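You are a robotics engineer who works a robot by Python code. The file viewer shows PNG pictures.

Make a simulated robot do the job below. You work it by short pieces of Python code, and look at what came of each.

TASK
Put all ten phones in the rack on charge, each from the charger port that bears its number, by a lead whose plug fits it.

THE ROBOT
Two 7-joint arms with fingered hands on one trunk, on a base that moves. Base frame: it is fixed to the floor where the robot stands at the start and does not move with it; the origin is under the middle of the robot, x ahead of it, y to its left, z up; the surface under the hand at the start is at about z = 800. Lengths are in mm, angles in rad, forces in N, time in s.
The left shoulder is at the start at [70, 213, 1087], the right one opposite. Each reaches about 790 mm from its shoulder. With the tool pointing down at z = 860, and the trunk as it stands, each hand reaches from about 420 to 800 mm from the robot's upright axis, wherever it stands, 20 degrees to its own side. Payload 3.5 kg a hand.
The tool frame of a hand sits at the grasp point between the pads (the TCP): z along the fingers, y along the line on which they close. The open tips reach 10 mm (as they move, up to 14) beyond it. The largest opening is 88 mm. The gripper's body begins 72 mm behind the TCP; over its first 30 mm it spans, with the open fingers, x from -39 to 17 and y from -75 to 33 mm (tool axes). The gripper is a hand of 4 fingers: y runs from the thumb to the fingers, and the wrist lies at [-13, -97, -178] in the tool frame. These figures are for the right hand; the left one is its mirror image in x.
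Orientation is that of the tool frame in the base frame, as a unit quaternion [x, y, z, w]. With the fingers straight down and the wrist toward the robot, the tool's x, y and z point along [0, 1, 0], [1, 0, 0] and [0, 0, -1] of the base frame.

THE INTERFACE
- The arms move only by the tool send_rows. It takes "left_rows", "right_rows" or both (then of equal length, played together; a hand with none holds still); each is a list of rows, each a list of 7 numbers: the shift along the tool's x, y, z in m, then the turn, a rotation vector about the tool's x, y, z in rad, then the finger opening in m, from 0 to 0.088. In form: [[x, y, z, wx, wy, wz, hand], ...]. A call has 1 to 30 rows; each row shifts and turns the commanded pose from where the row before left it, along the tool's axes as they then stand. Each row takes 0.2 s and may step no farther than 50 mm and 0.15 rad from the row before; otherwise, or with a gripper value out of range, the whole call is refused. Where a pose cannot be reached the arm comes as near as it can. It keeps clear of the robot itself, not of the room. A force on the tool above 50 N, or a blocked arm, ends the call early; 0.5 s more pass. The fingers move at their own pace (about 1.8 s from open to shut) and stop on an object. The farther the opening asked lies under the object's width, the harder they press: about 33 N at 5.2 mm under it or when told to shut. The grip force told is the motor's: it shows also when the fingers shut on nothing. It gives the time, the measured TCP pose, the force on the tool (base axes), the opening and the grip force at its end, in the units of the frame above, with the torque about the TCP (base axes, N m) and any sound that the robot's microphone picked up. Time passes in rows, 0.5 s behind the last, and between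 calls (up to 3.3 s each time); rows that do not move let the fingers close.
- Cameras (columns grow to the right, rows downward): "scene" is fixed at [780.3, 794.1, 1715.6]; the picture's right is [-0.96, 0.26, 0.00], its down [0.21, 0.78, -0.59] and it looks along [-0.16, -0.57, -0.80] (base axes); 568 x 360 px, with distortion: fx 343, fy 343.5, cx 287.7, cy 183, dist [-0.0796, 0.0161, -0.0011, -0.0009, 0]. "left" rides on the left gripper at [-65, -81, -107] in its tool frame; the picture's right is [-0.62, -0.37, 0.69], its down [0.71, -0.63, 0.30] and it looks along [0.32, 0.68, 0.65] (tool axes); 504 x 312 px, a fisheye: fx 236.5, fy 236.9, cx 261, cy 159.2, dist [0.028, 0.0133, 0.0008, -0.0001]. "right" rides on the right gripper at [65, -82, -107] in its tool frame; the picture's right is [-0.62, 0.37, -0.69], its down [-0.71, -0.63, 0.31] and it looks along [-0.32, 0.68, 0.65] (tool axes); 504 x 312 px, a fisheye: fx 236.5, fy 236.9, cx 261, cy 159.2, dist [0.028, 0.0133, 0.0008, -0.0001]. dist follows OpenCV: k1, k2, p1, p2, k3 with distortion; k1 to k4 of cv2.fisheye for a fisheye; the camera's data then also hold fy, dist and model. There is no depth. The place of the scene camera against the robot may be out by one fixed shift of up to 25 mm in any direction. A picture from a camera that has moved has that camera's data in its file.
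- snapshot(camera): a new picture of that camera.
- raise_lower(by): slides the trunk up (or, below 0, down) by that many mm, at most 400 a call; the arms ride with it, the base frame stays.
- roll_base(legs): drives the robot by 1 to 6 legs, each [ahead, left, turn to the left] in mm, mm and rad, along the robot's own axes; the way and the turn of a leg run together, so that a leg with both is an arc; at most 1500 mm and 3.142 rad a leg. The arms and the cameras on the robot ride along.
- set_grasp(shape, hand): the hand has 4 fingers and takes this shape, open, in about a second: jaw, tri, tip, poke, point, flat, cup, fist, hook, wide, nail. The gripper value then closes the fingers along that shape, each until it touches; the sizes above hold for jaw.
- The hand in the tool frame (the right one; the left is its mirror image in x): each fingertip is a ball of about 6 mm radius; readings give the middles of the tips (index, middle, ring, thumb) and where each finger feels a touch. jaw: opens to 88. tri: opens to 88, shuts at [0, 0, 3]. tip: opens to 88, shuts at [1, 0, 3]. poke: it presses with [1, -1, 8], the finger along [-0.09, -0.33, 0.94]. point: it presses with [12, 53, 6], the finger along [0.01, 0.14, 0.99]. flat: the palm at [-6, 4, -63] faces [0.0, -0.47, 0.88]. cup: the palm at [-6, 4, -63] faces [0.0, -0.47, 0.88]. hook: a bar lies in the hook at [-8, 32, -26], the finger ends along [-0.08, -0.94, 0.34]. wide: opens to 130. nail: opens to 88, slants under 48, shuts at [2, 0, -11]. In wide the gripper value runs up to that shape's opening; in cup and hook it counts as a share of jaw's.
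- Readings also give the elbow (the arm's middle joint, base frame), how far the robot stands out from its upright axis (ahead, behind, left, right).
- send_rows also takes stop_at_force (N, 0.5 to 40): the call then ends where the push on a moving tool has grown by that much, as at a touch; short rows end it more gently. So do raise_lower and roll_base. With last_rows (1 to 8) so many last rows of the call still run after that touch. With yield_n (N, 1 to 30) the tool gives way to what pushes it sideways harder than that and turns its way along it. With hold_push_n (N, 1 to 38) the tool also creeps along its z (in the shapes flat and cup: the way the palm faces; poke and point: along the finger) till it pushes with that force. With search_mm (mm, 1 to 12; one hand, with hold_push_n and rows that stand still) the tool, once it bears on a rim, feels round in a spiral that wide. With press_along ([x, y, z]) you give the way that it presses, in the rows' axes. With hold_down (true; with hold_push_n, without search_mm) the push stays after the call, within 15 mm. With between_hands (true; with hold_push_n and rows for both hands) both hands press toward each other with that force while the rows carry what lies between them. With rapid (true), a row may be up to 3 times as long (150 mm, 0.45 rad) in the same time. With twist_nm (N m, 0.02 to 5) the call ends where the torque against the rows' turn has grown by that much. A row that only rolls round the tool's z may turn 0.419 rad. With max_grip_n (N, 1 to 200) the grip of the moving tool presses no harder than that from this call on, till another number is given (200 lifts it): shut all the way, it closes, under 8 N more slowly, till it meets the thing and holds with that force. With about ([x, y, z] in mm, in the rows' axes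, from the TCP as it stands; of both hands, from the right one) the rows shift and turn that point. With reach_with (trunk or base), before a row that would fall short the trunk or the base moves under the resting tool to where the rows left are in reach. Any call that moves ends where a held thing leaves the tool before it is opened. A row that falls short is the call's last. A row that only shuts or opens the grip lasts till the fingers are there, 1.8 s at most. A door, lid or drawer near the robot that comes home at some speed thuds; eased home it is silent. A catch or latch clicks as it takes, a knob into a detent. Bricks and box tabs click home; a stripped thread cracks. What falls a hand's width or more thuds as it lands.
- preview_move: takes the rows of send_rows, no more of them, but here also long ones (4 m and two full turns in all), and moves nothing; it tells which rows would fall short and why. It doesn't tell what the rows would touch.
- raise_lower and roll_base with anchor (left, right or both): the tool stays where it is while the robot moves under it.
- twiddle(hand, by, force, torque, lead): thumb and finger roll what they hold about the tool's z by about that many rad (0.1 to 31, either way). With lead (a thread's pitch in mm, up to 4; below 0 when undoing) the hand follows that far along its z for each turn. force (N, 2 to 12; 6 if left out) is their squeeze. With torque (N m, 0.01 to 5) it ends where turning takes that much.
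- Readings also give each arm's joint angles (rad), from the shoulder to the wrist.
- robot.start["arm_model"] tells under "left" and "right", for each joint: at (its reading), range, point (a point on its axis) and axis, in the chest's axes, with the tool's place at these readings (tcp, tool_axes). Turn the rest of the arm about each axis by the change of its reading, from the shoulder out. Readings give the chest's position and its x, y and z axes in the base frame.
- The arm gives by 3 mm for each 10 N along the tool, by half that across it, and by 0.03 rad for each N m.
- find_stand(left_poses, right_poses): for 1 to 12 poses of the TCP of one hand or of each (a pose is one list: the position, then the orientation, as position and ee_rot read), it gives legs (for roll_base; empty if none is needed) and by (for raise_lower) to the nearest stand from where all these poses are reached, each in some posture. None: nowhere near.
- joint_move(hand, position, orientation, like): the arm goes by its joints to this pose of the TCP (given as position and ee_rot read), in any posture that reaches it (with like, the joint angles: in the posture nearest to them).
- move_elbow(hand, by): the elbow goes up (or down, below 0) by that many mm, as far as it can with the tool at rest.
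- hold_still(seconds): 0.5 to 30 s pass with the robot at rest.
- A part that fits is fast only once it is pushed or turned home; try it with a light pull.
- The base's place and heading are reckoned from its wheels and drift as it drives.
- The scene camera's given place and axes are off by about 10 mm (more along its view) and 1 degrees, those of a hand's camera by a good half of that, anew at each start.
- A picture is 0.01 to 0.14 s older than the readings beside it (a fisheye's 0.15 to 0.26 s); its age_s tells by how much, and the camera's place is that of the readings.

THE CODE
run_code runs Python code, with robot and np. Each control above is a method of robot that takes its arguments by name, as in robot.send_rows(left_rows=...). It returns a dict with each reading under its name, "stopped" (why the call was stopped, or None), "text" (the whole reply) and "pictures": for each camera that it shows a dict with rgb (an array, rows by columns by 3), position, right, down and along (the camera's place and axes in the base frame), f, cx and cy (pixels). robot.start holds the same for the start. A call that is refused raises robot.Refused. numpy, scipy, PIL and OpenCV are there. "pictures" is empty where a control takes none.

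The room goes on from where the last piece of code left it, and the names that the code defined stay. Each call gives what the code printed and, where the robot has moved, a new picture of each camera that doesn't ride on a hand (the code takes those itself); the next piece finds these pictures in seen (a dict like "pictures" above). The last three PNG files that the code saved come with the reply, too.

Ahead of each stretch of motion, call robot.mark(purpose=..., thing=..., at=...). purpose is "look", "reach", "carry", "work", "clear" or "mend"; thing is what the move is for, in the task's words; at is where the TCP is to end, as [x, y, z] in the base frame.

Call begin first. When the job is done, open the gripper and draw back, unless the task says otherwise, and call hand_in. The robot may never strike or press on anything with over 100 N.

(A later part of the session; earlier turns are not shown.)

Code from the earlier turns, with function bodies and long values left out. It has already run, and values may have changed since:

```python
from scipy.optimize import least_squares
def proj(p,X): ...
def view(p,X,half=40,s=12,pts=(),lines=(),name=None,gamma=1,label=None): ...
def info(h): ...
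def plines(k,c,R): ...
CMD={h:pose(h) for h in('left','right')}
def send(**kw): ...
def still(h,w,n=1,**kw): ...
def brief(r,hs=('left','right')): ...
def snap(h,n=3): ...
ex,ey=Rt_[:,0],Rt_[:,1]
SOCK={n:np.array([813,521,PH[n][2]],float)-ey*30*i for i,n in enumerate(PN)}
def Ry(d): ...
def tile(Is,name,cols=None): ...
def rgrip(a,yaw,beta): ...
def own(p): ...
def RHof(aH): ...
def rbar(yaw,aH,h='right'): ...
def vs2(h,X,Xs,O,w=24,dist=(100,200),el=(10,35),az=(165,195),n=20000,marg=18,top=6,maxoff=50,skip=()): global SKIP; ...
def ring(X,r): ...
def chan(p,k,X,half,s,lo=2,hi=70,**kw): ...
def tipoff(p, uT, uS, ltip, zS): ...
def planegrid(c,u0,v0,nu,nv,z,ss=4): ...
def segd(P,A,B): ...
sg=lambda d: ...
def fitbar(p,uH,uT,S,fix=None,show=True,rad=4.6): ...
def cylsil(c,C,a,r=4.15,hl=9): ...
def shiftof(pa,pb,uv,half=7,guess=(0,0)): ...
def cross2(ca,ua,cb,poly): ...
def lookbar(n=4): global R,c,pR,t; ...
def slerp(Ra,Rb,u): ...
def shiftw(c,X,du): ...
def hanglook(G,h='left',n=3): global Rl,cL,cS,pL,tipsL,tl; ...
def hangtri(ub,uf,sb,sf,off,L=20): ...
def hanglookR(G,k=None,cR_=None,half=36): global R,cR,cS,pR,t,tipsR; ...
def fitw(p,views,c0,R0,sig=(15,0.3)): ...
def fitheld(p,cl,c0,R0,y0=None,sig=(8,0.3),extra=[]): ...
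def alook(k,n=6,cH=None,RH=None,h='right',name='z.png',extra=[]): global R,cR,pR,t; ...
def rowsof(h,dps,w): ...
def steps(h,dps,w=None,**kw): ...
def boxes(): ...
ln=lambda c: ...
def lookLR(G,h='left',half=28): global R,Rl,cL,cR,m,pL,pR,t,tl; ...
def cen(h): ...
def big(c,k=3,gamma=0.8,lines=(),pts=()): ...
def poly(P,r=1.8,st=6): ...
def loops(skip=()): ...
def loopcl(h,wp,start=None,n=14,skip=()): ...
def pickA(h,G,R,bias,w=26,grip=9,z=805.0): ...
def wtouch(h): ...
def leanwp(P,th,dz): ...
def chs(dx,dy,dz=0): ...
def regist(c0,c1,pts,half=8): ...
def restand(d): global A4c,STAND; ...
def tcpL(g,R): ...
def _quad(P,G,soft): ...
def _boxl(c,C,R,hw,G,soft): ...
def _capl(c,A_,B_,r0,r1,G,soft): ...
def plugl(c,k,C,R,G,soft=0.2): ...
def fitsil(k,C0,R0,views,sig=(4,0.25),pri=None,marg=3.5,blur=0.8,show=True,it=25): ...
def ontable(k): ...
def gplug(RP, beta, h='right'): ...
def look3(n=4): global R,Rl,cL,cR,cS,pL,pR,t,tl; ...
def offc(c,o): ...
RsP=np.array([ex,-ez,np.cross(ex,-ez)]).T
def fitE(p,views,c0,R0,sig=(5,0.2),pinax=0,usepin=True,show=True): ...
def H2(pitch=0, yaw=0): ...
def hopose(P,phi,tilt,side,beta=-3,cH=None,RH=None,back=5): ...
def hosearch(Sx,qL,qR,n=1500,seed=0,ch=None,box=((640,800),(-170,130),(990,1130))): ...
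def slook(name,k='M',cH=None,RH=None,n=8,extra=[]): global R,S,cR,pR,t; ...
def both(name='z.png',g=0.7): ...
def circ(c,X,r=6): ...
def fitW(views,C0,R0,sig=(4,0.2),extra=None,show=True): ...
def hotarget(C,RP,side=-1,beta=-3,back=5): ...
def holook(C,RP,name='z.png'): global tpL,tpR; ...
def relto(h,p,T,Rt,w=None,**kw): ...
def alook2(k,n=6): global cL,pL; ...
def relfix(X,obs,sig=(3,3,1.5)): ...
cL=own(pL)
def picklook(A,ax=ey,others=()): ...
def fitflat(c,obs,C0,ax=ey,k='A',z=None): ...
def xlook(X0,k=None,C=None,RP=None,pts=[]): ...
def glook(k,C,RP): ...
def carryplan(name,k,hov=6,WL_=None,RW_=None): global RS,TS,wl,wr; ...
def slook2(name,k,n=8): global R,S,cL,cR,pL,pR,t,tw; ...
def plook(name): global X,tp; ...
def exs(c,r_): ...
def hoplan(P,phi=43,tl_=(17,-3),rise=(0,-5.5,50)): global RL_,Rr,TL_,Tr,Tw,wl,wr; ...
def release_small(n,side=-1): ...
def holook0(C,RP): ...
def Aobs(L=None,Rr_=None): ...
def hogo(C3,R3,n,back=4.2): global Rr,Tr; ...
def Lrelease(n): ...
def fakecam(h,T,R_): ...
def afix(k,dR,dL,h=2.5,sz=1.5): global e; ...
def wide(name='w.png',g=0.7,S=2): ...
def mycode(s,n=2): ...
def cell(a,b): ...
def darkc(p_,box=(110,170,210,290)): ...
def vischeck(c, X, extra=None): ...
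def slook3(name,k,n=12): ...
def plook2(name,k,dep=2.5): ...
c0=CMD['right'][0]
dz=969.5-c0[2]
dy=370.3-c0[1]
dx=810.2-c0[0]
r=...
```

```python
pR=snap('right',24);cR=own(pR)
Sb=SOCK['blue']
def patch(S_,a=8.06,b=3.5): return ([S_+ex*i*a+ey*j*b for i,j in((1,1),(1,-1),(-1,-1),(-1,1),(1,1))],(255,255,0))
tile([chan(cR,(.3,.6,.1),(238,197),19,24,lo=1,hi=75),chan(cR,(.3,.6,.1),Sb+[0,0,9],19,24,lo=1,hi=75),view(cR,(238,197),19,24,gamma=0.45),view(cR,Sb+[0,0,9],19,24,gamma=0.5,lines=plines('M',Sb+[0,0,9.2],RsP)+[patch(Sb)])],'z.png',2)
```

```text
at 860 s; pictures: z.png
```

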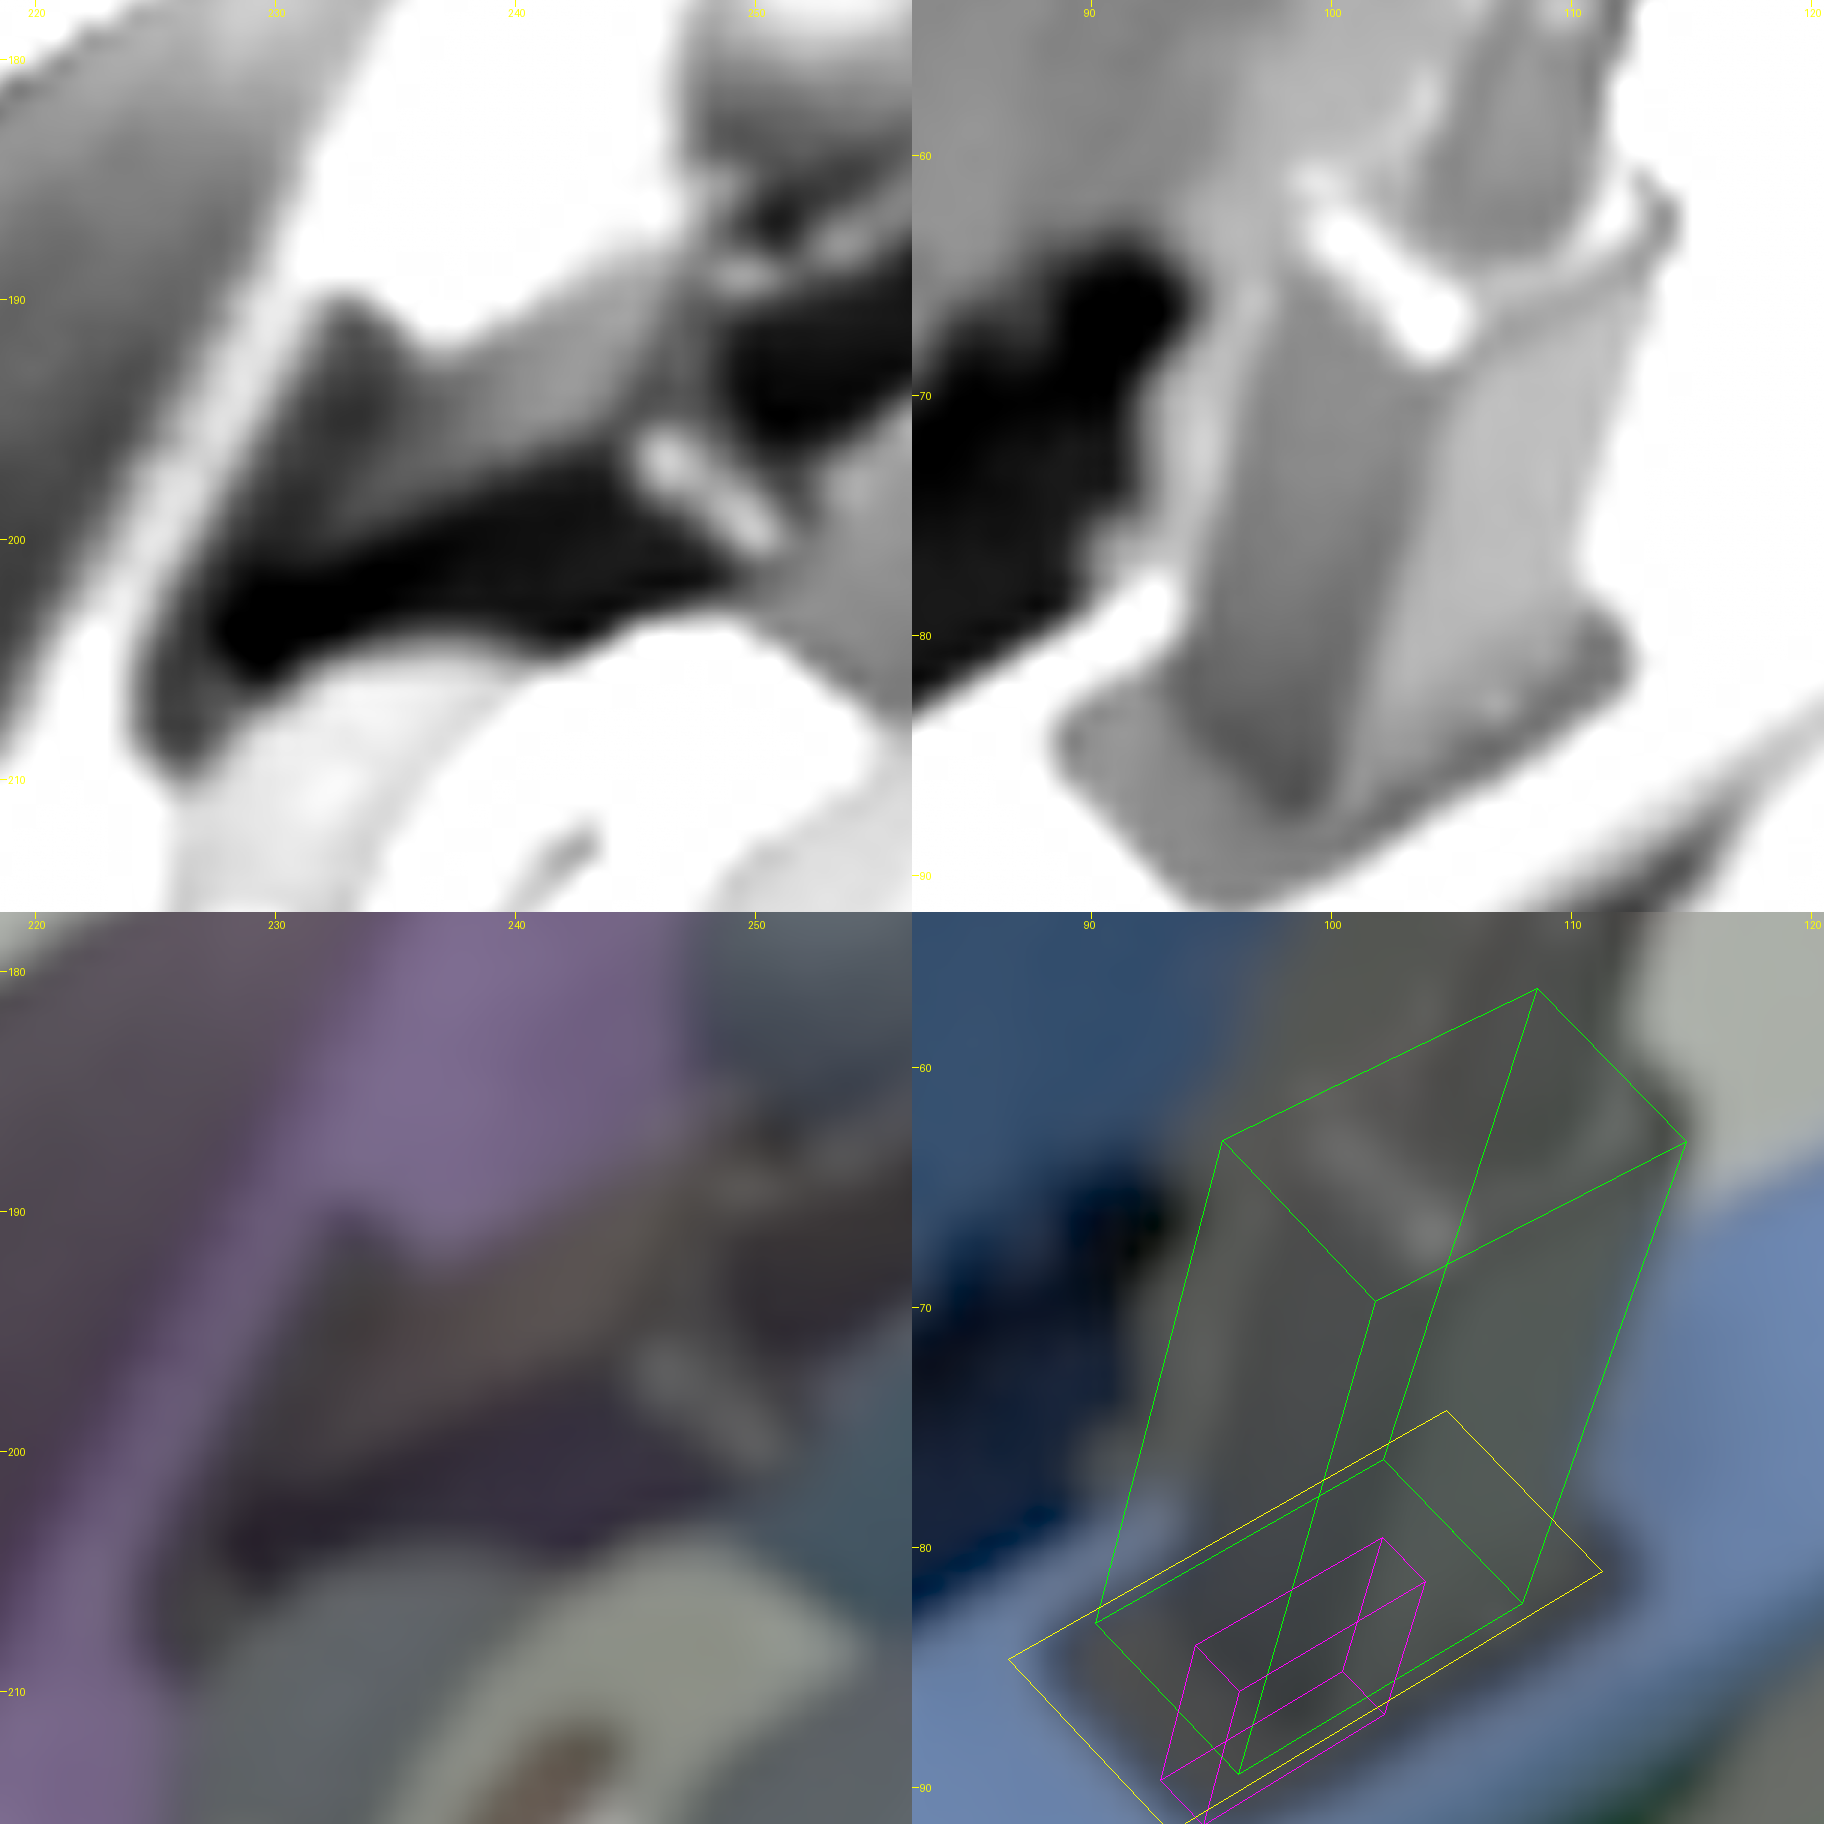

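```python
def hts(c,S_,pc,hl):
    def f(v):
        O=S_+[v[0],v[1],0];r_=[proj(c,O+ex*a*8.06+ey*b*3.5)-u for (a,b),u in pc]
        return np.concatenate(r_)
    s=least_squares(f,np.zeros(2));O=S_+[s.x[0],s.x[1],0]
    s2=least_squares(lambda v:proj(c,O-4.5*ex+[0,0,v[0]])-hl,[18.]);print(s.x.round(1),s.fun.round(1),'h',s2.x.round(2),s2.fun.round(1))
hts(cR,SOCK['purple'],[((1,1),(232.7,189.2)),((-1,1),(223.2,207))],np.array([248.25,198.2]))
hts(cR,SOCK['blue'],[((-1,1),(87.8,84.3)),((-1,-1),(95,92.2)),((1,-1),(113.3,81))],np.array([102.1,64.9]))
```

```text
[-0.7  1.8] [-0.   0.2  0.  -0.2] h [19.64] [-0.4 -0.9]
[ 0.9 -0.7] [ 0.4  0.4 -0.  -0.4 -0.4  0. ] h [19.38] [-0.3 -0.1]
at 860 s; pictures: none, as the robot has not moved
```

```python
robot.mark(purpose='work',thing='small plug into phone 4',at=[810,370,967])
r=steps('right',[[-0.4,0.9,0.3],[-0.3,0.8,0.3],[0,0,0]],18)
r=still('right',0,1,max_grip_n=12);brief(r,['right']);info('right');print(r.get('heard'));plook2('purple','M',5.8)
```

```text
t 860.6 stopped=None
 right p=[808.8, 371.0, 970.1] F=[-0.3, -0.2, -0.6] w=17.8 g=0.0 q=[ 2.1   0.15  0.47  1.25  0.41 -0.12 -0.18]
  tips [[-0.9, 14.8, 4.4], [-0.2, -15.7, 2.1]] mid [808.5 370.8 966.8] touch None
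t 861.9 stopped=None
 right p=[808.8, 370.7, 969.6] F=[0.11, -0.16, 0.11] w=9.7 g=11.9 q=[ 2.1   0.15  0.47  1.25  0.41 -0.12 -0.18]
   touch [[1.6, 3.5, 3.4], None, None, [-0.4, -7.3, 2.6]]
  tips [[1.7, 8.2, 3.1], [0.5, -11.7, 2.6]] mid [807.3 372.2 966.8] touch [[1.6, 3.5, 3.4], None, None, [-0.4, -7.3, 2.6]]
None
[array([ 7.4,  0.4, 13.4]), array([-12.5,   0.5,  12.6])]
at 862 s; pictures: scene, z.png
```

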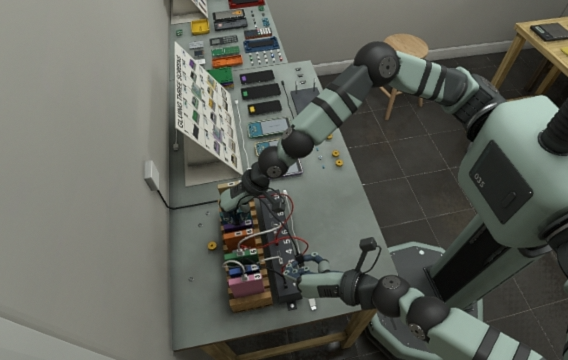

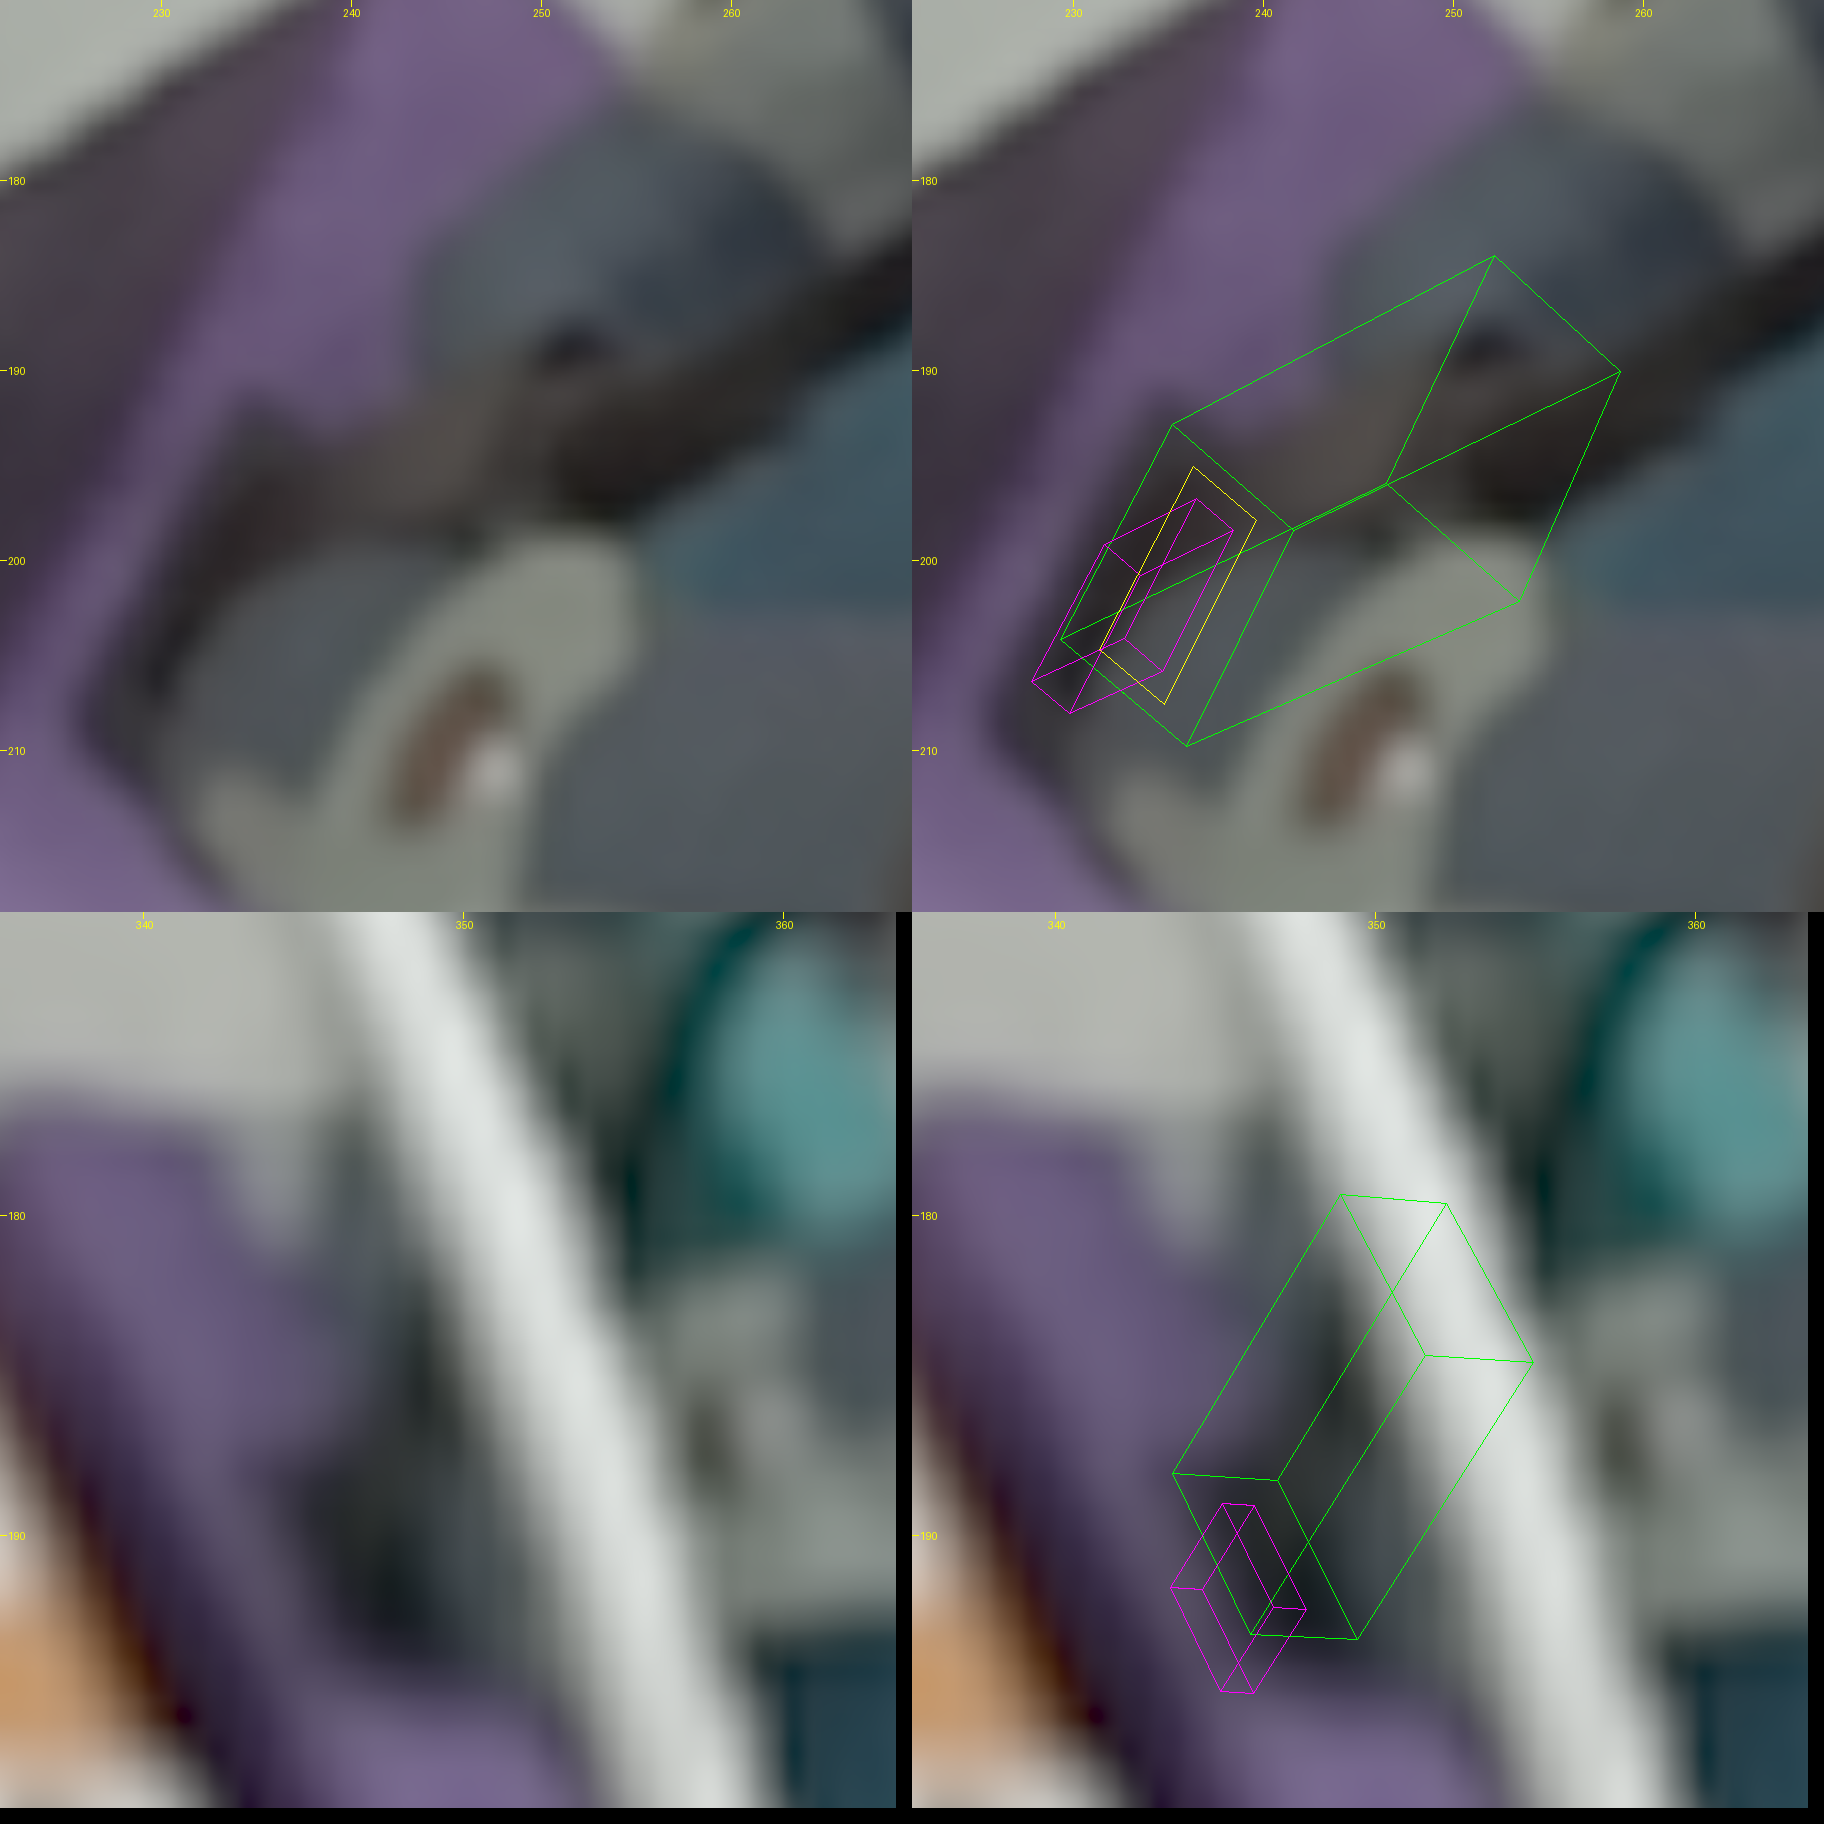

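```python
r=steps('right',[[0.6,0,-2],[0.6,0,-2],[0.2,0,-2],[0,0,-2],[0,0,-2],[0,0,0]],0,max_grip_n=13);print(r.get('heard'));plook2('purple','M',5.8)
```

```text
t 863.3 stopped=None
 right p=[811.7, 370.6, 967.0] F=[-2.2, -0.3, 8.6] w=8.1 g=13.2 q=[ 2.08  0.14  0.47  1.23  0.4  -0.11 -0.18]
   touch [[0.6, 4.1, 3.4], None, None, [0.0, -7.2, 2.7]]
  tips [[1.2, 7.0, 2.4], [0.5, -11.7, 2.6]] mid [809.6 371.8 964.4] touch [[0.6, 4.1, 3.4], None, None, [0.0, -7.2, 2.7]]
None
[array([ 9. ,  1.1, 11.8]), array([-9.7,  1.7, 10.3])]
at 863 s; pictures: scene, z.png
```

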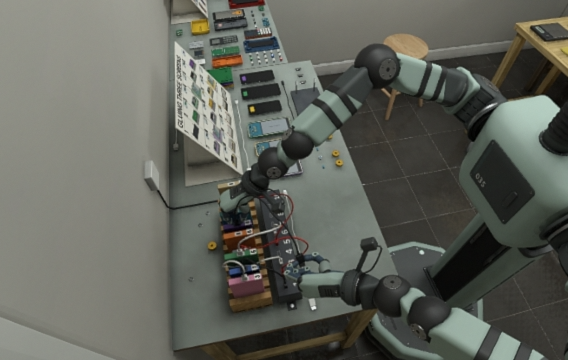

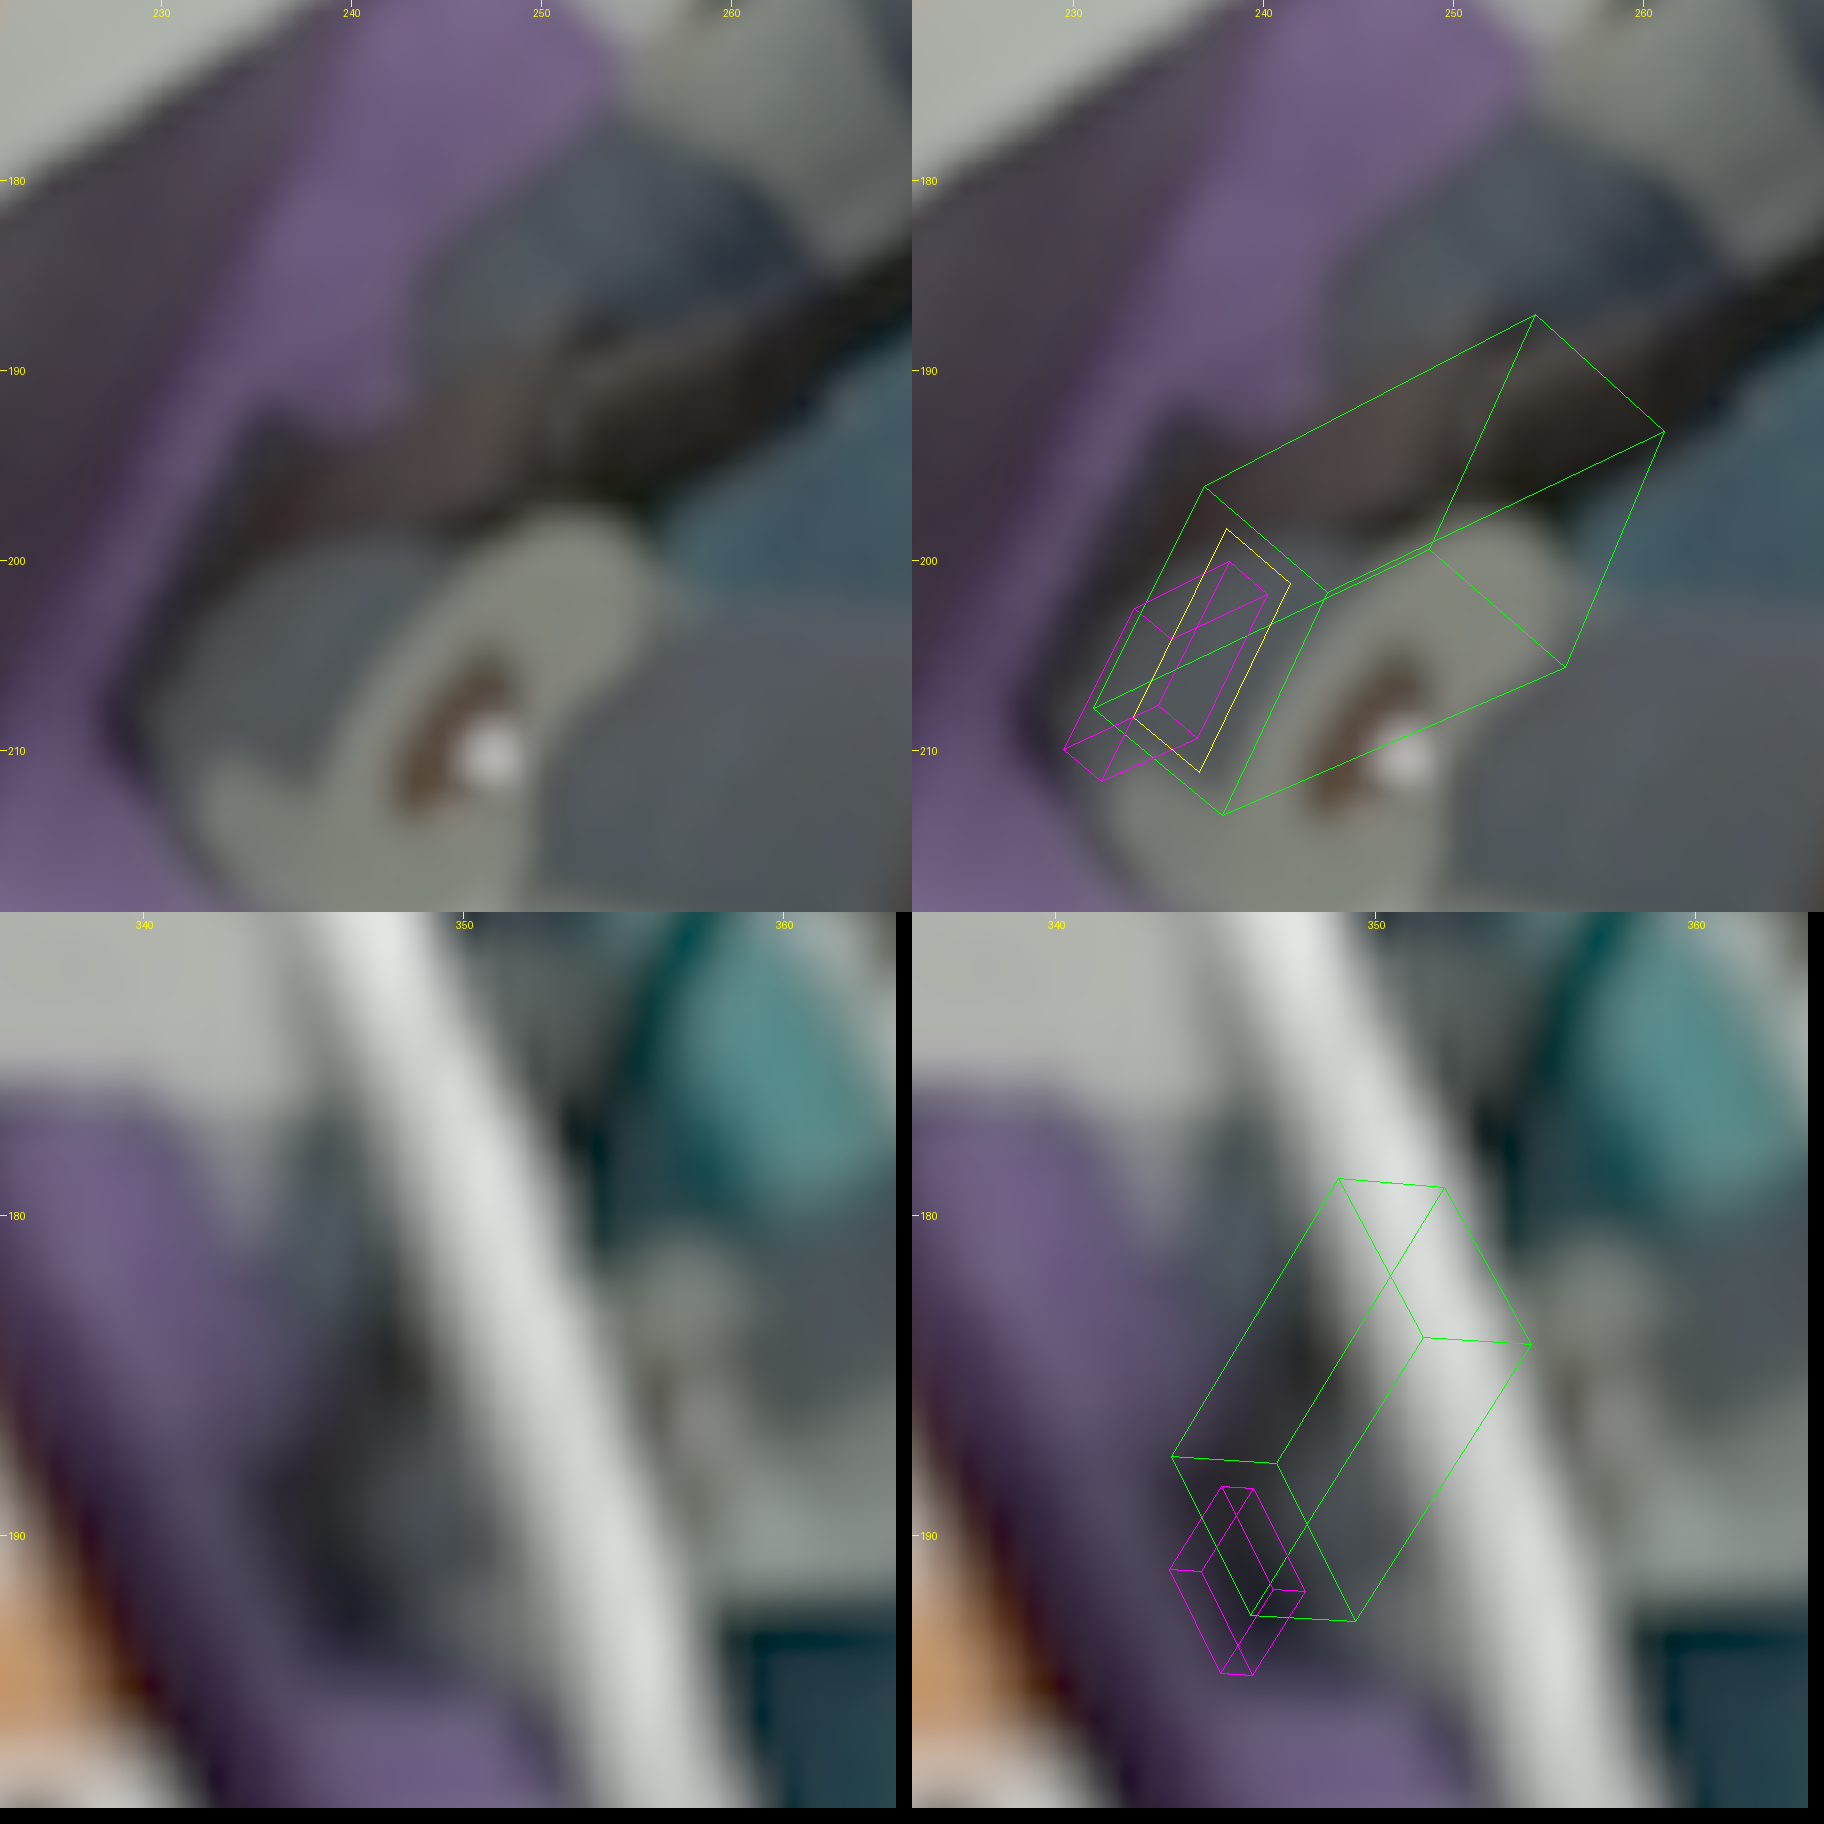

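```python
r=steps('right',[[-0.7,0,-2],[-0.7,0,-2],[0,0,-2],[0,0,0]],0,max_grip_n=14);print(r.get('heard'));plook2('purple','M',5.8)
```

```text
t 864.3 stopped=None
 right p=[811.8, 369.9, 960.5] F=[-1.7, -0.8, 12.3] w=9.4 g=13.8 q=[ 2.07  0.14  0.47  1.23  0.4  -0.1  -0.18]
   touch [[2.2, 4.1, 3.0], None, None, [0.2, -7.9, 1.8]]
  tips [[1.5, 6.5, 2.7], [-0.6, -9.8, 0.7]] mid [810.3 370.6 958.7] touch [[2.2, 4.1, 3.0], None, None, [0.2, -7.9, 1.8]]
None
[array([8.6, 1.1, 5.5]), array([-7.9, -0.1,  6.2])]
at 864 s; pictures: scene, z.png
```

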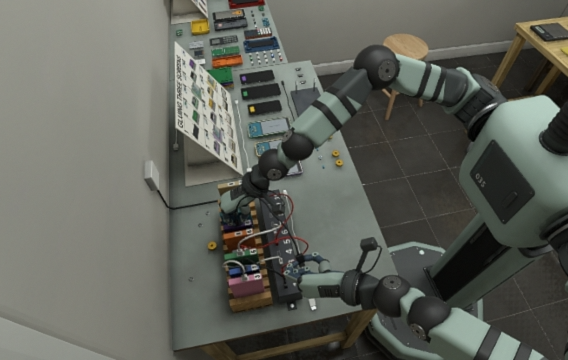

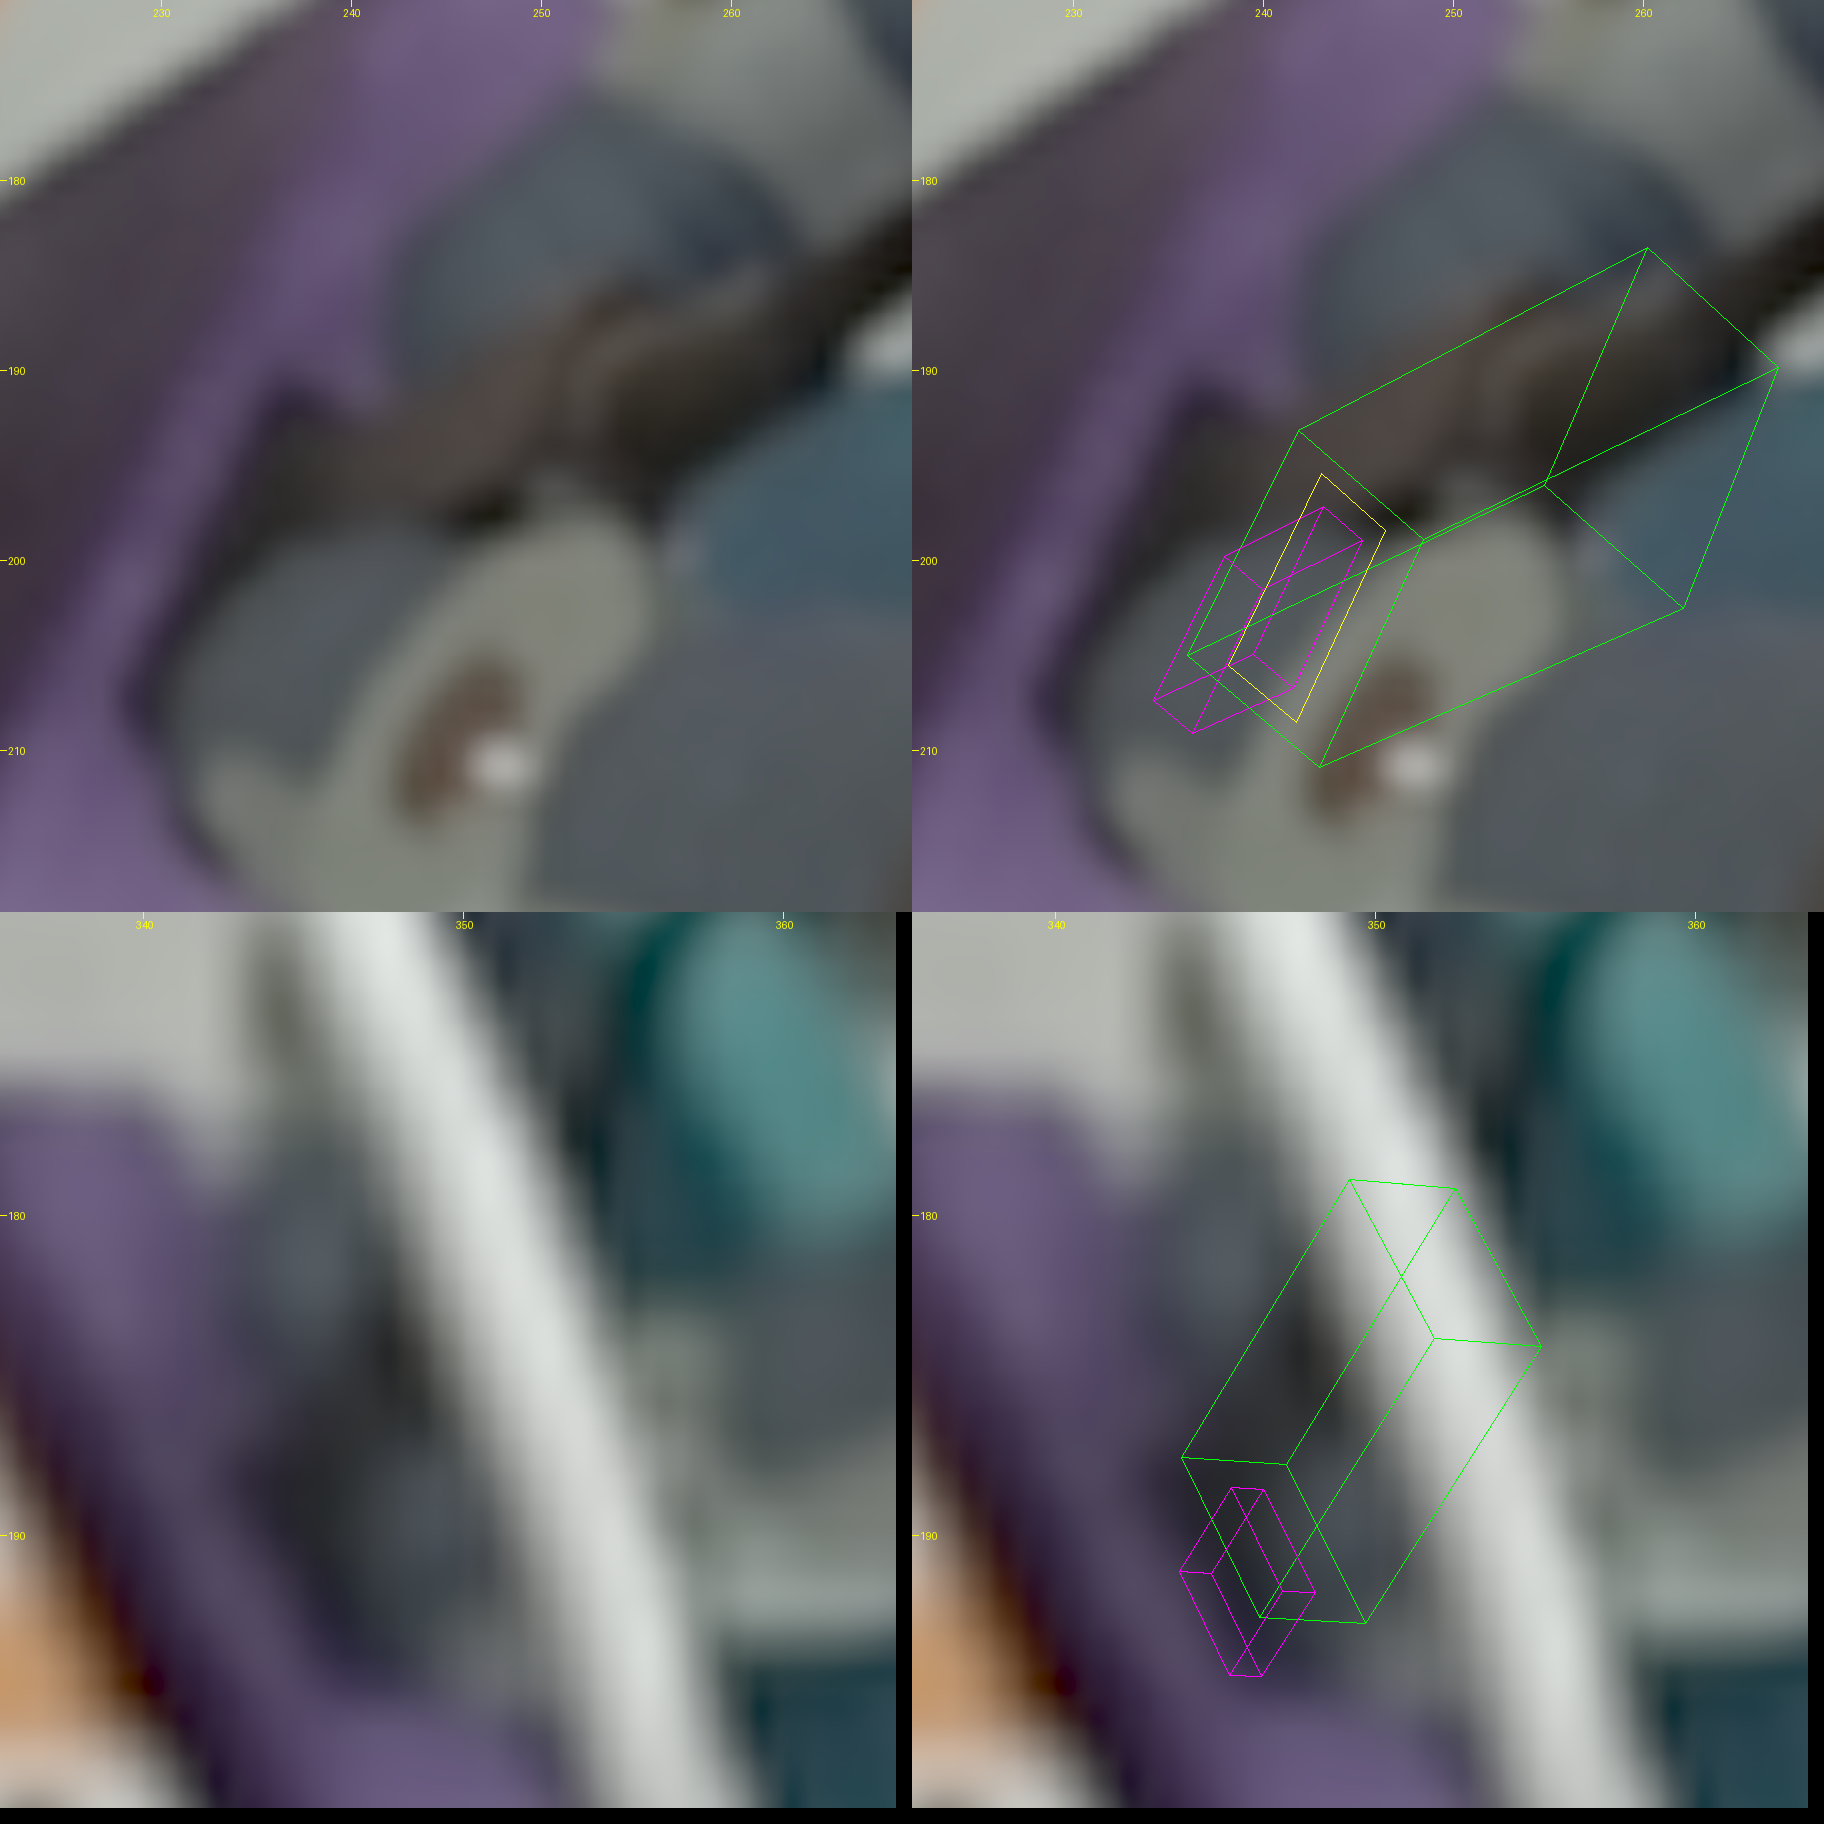

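```python
robot.mark(purpose='work',thing='light pull on the small plug in phone 4',at=[809,371,973])
print(CMD['right'][0]);cL0=cL;cR0=cR
dz=973.5-CMD['right'][0][2]
r=steps('right',[[0,0,dz*.3]]*2+[[0,0,dz*.2],[0,0,dz*.1],[0,0,dz*.1]]+[[0,0,0]]*3,0,max_grip_n=12);print(r.get('heard'));plook2('purple','M',5.8)
```

```text
[809.5 372.  954.1]
t 865.9 stopped=None
 right p=[809.2, 371.2, 972.5] F=[-0.09, -0.32, -1.7] w=8.2 g=12.1 q=[ 2.11  0.15  0.47  1.25  0.41 -0.12 -0.18]
   touch [[0.9, 4.5, 2.9], None, None, [0.1, -7.2, 1.6]]
  tips [[1.0, 7.3, 3.0], [-0.3, -11.1, 2.1]] mid [807.5 371.9 969.9] touch [[0.9, 4.5, 2.9], None, None, [0.1, -7.2, 1.6]]
None
[array([ 6.4,  0.8, 16.9]), array([-12.1,   0.6,  16.5])]
at 866 s; pictures: scene, z.png
```

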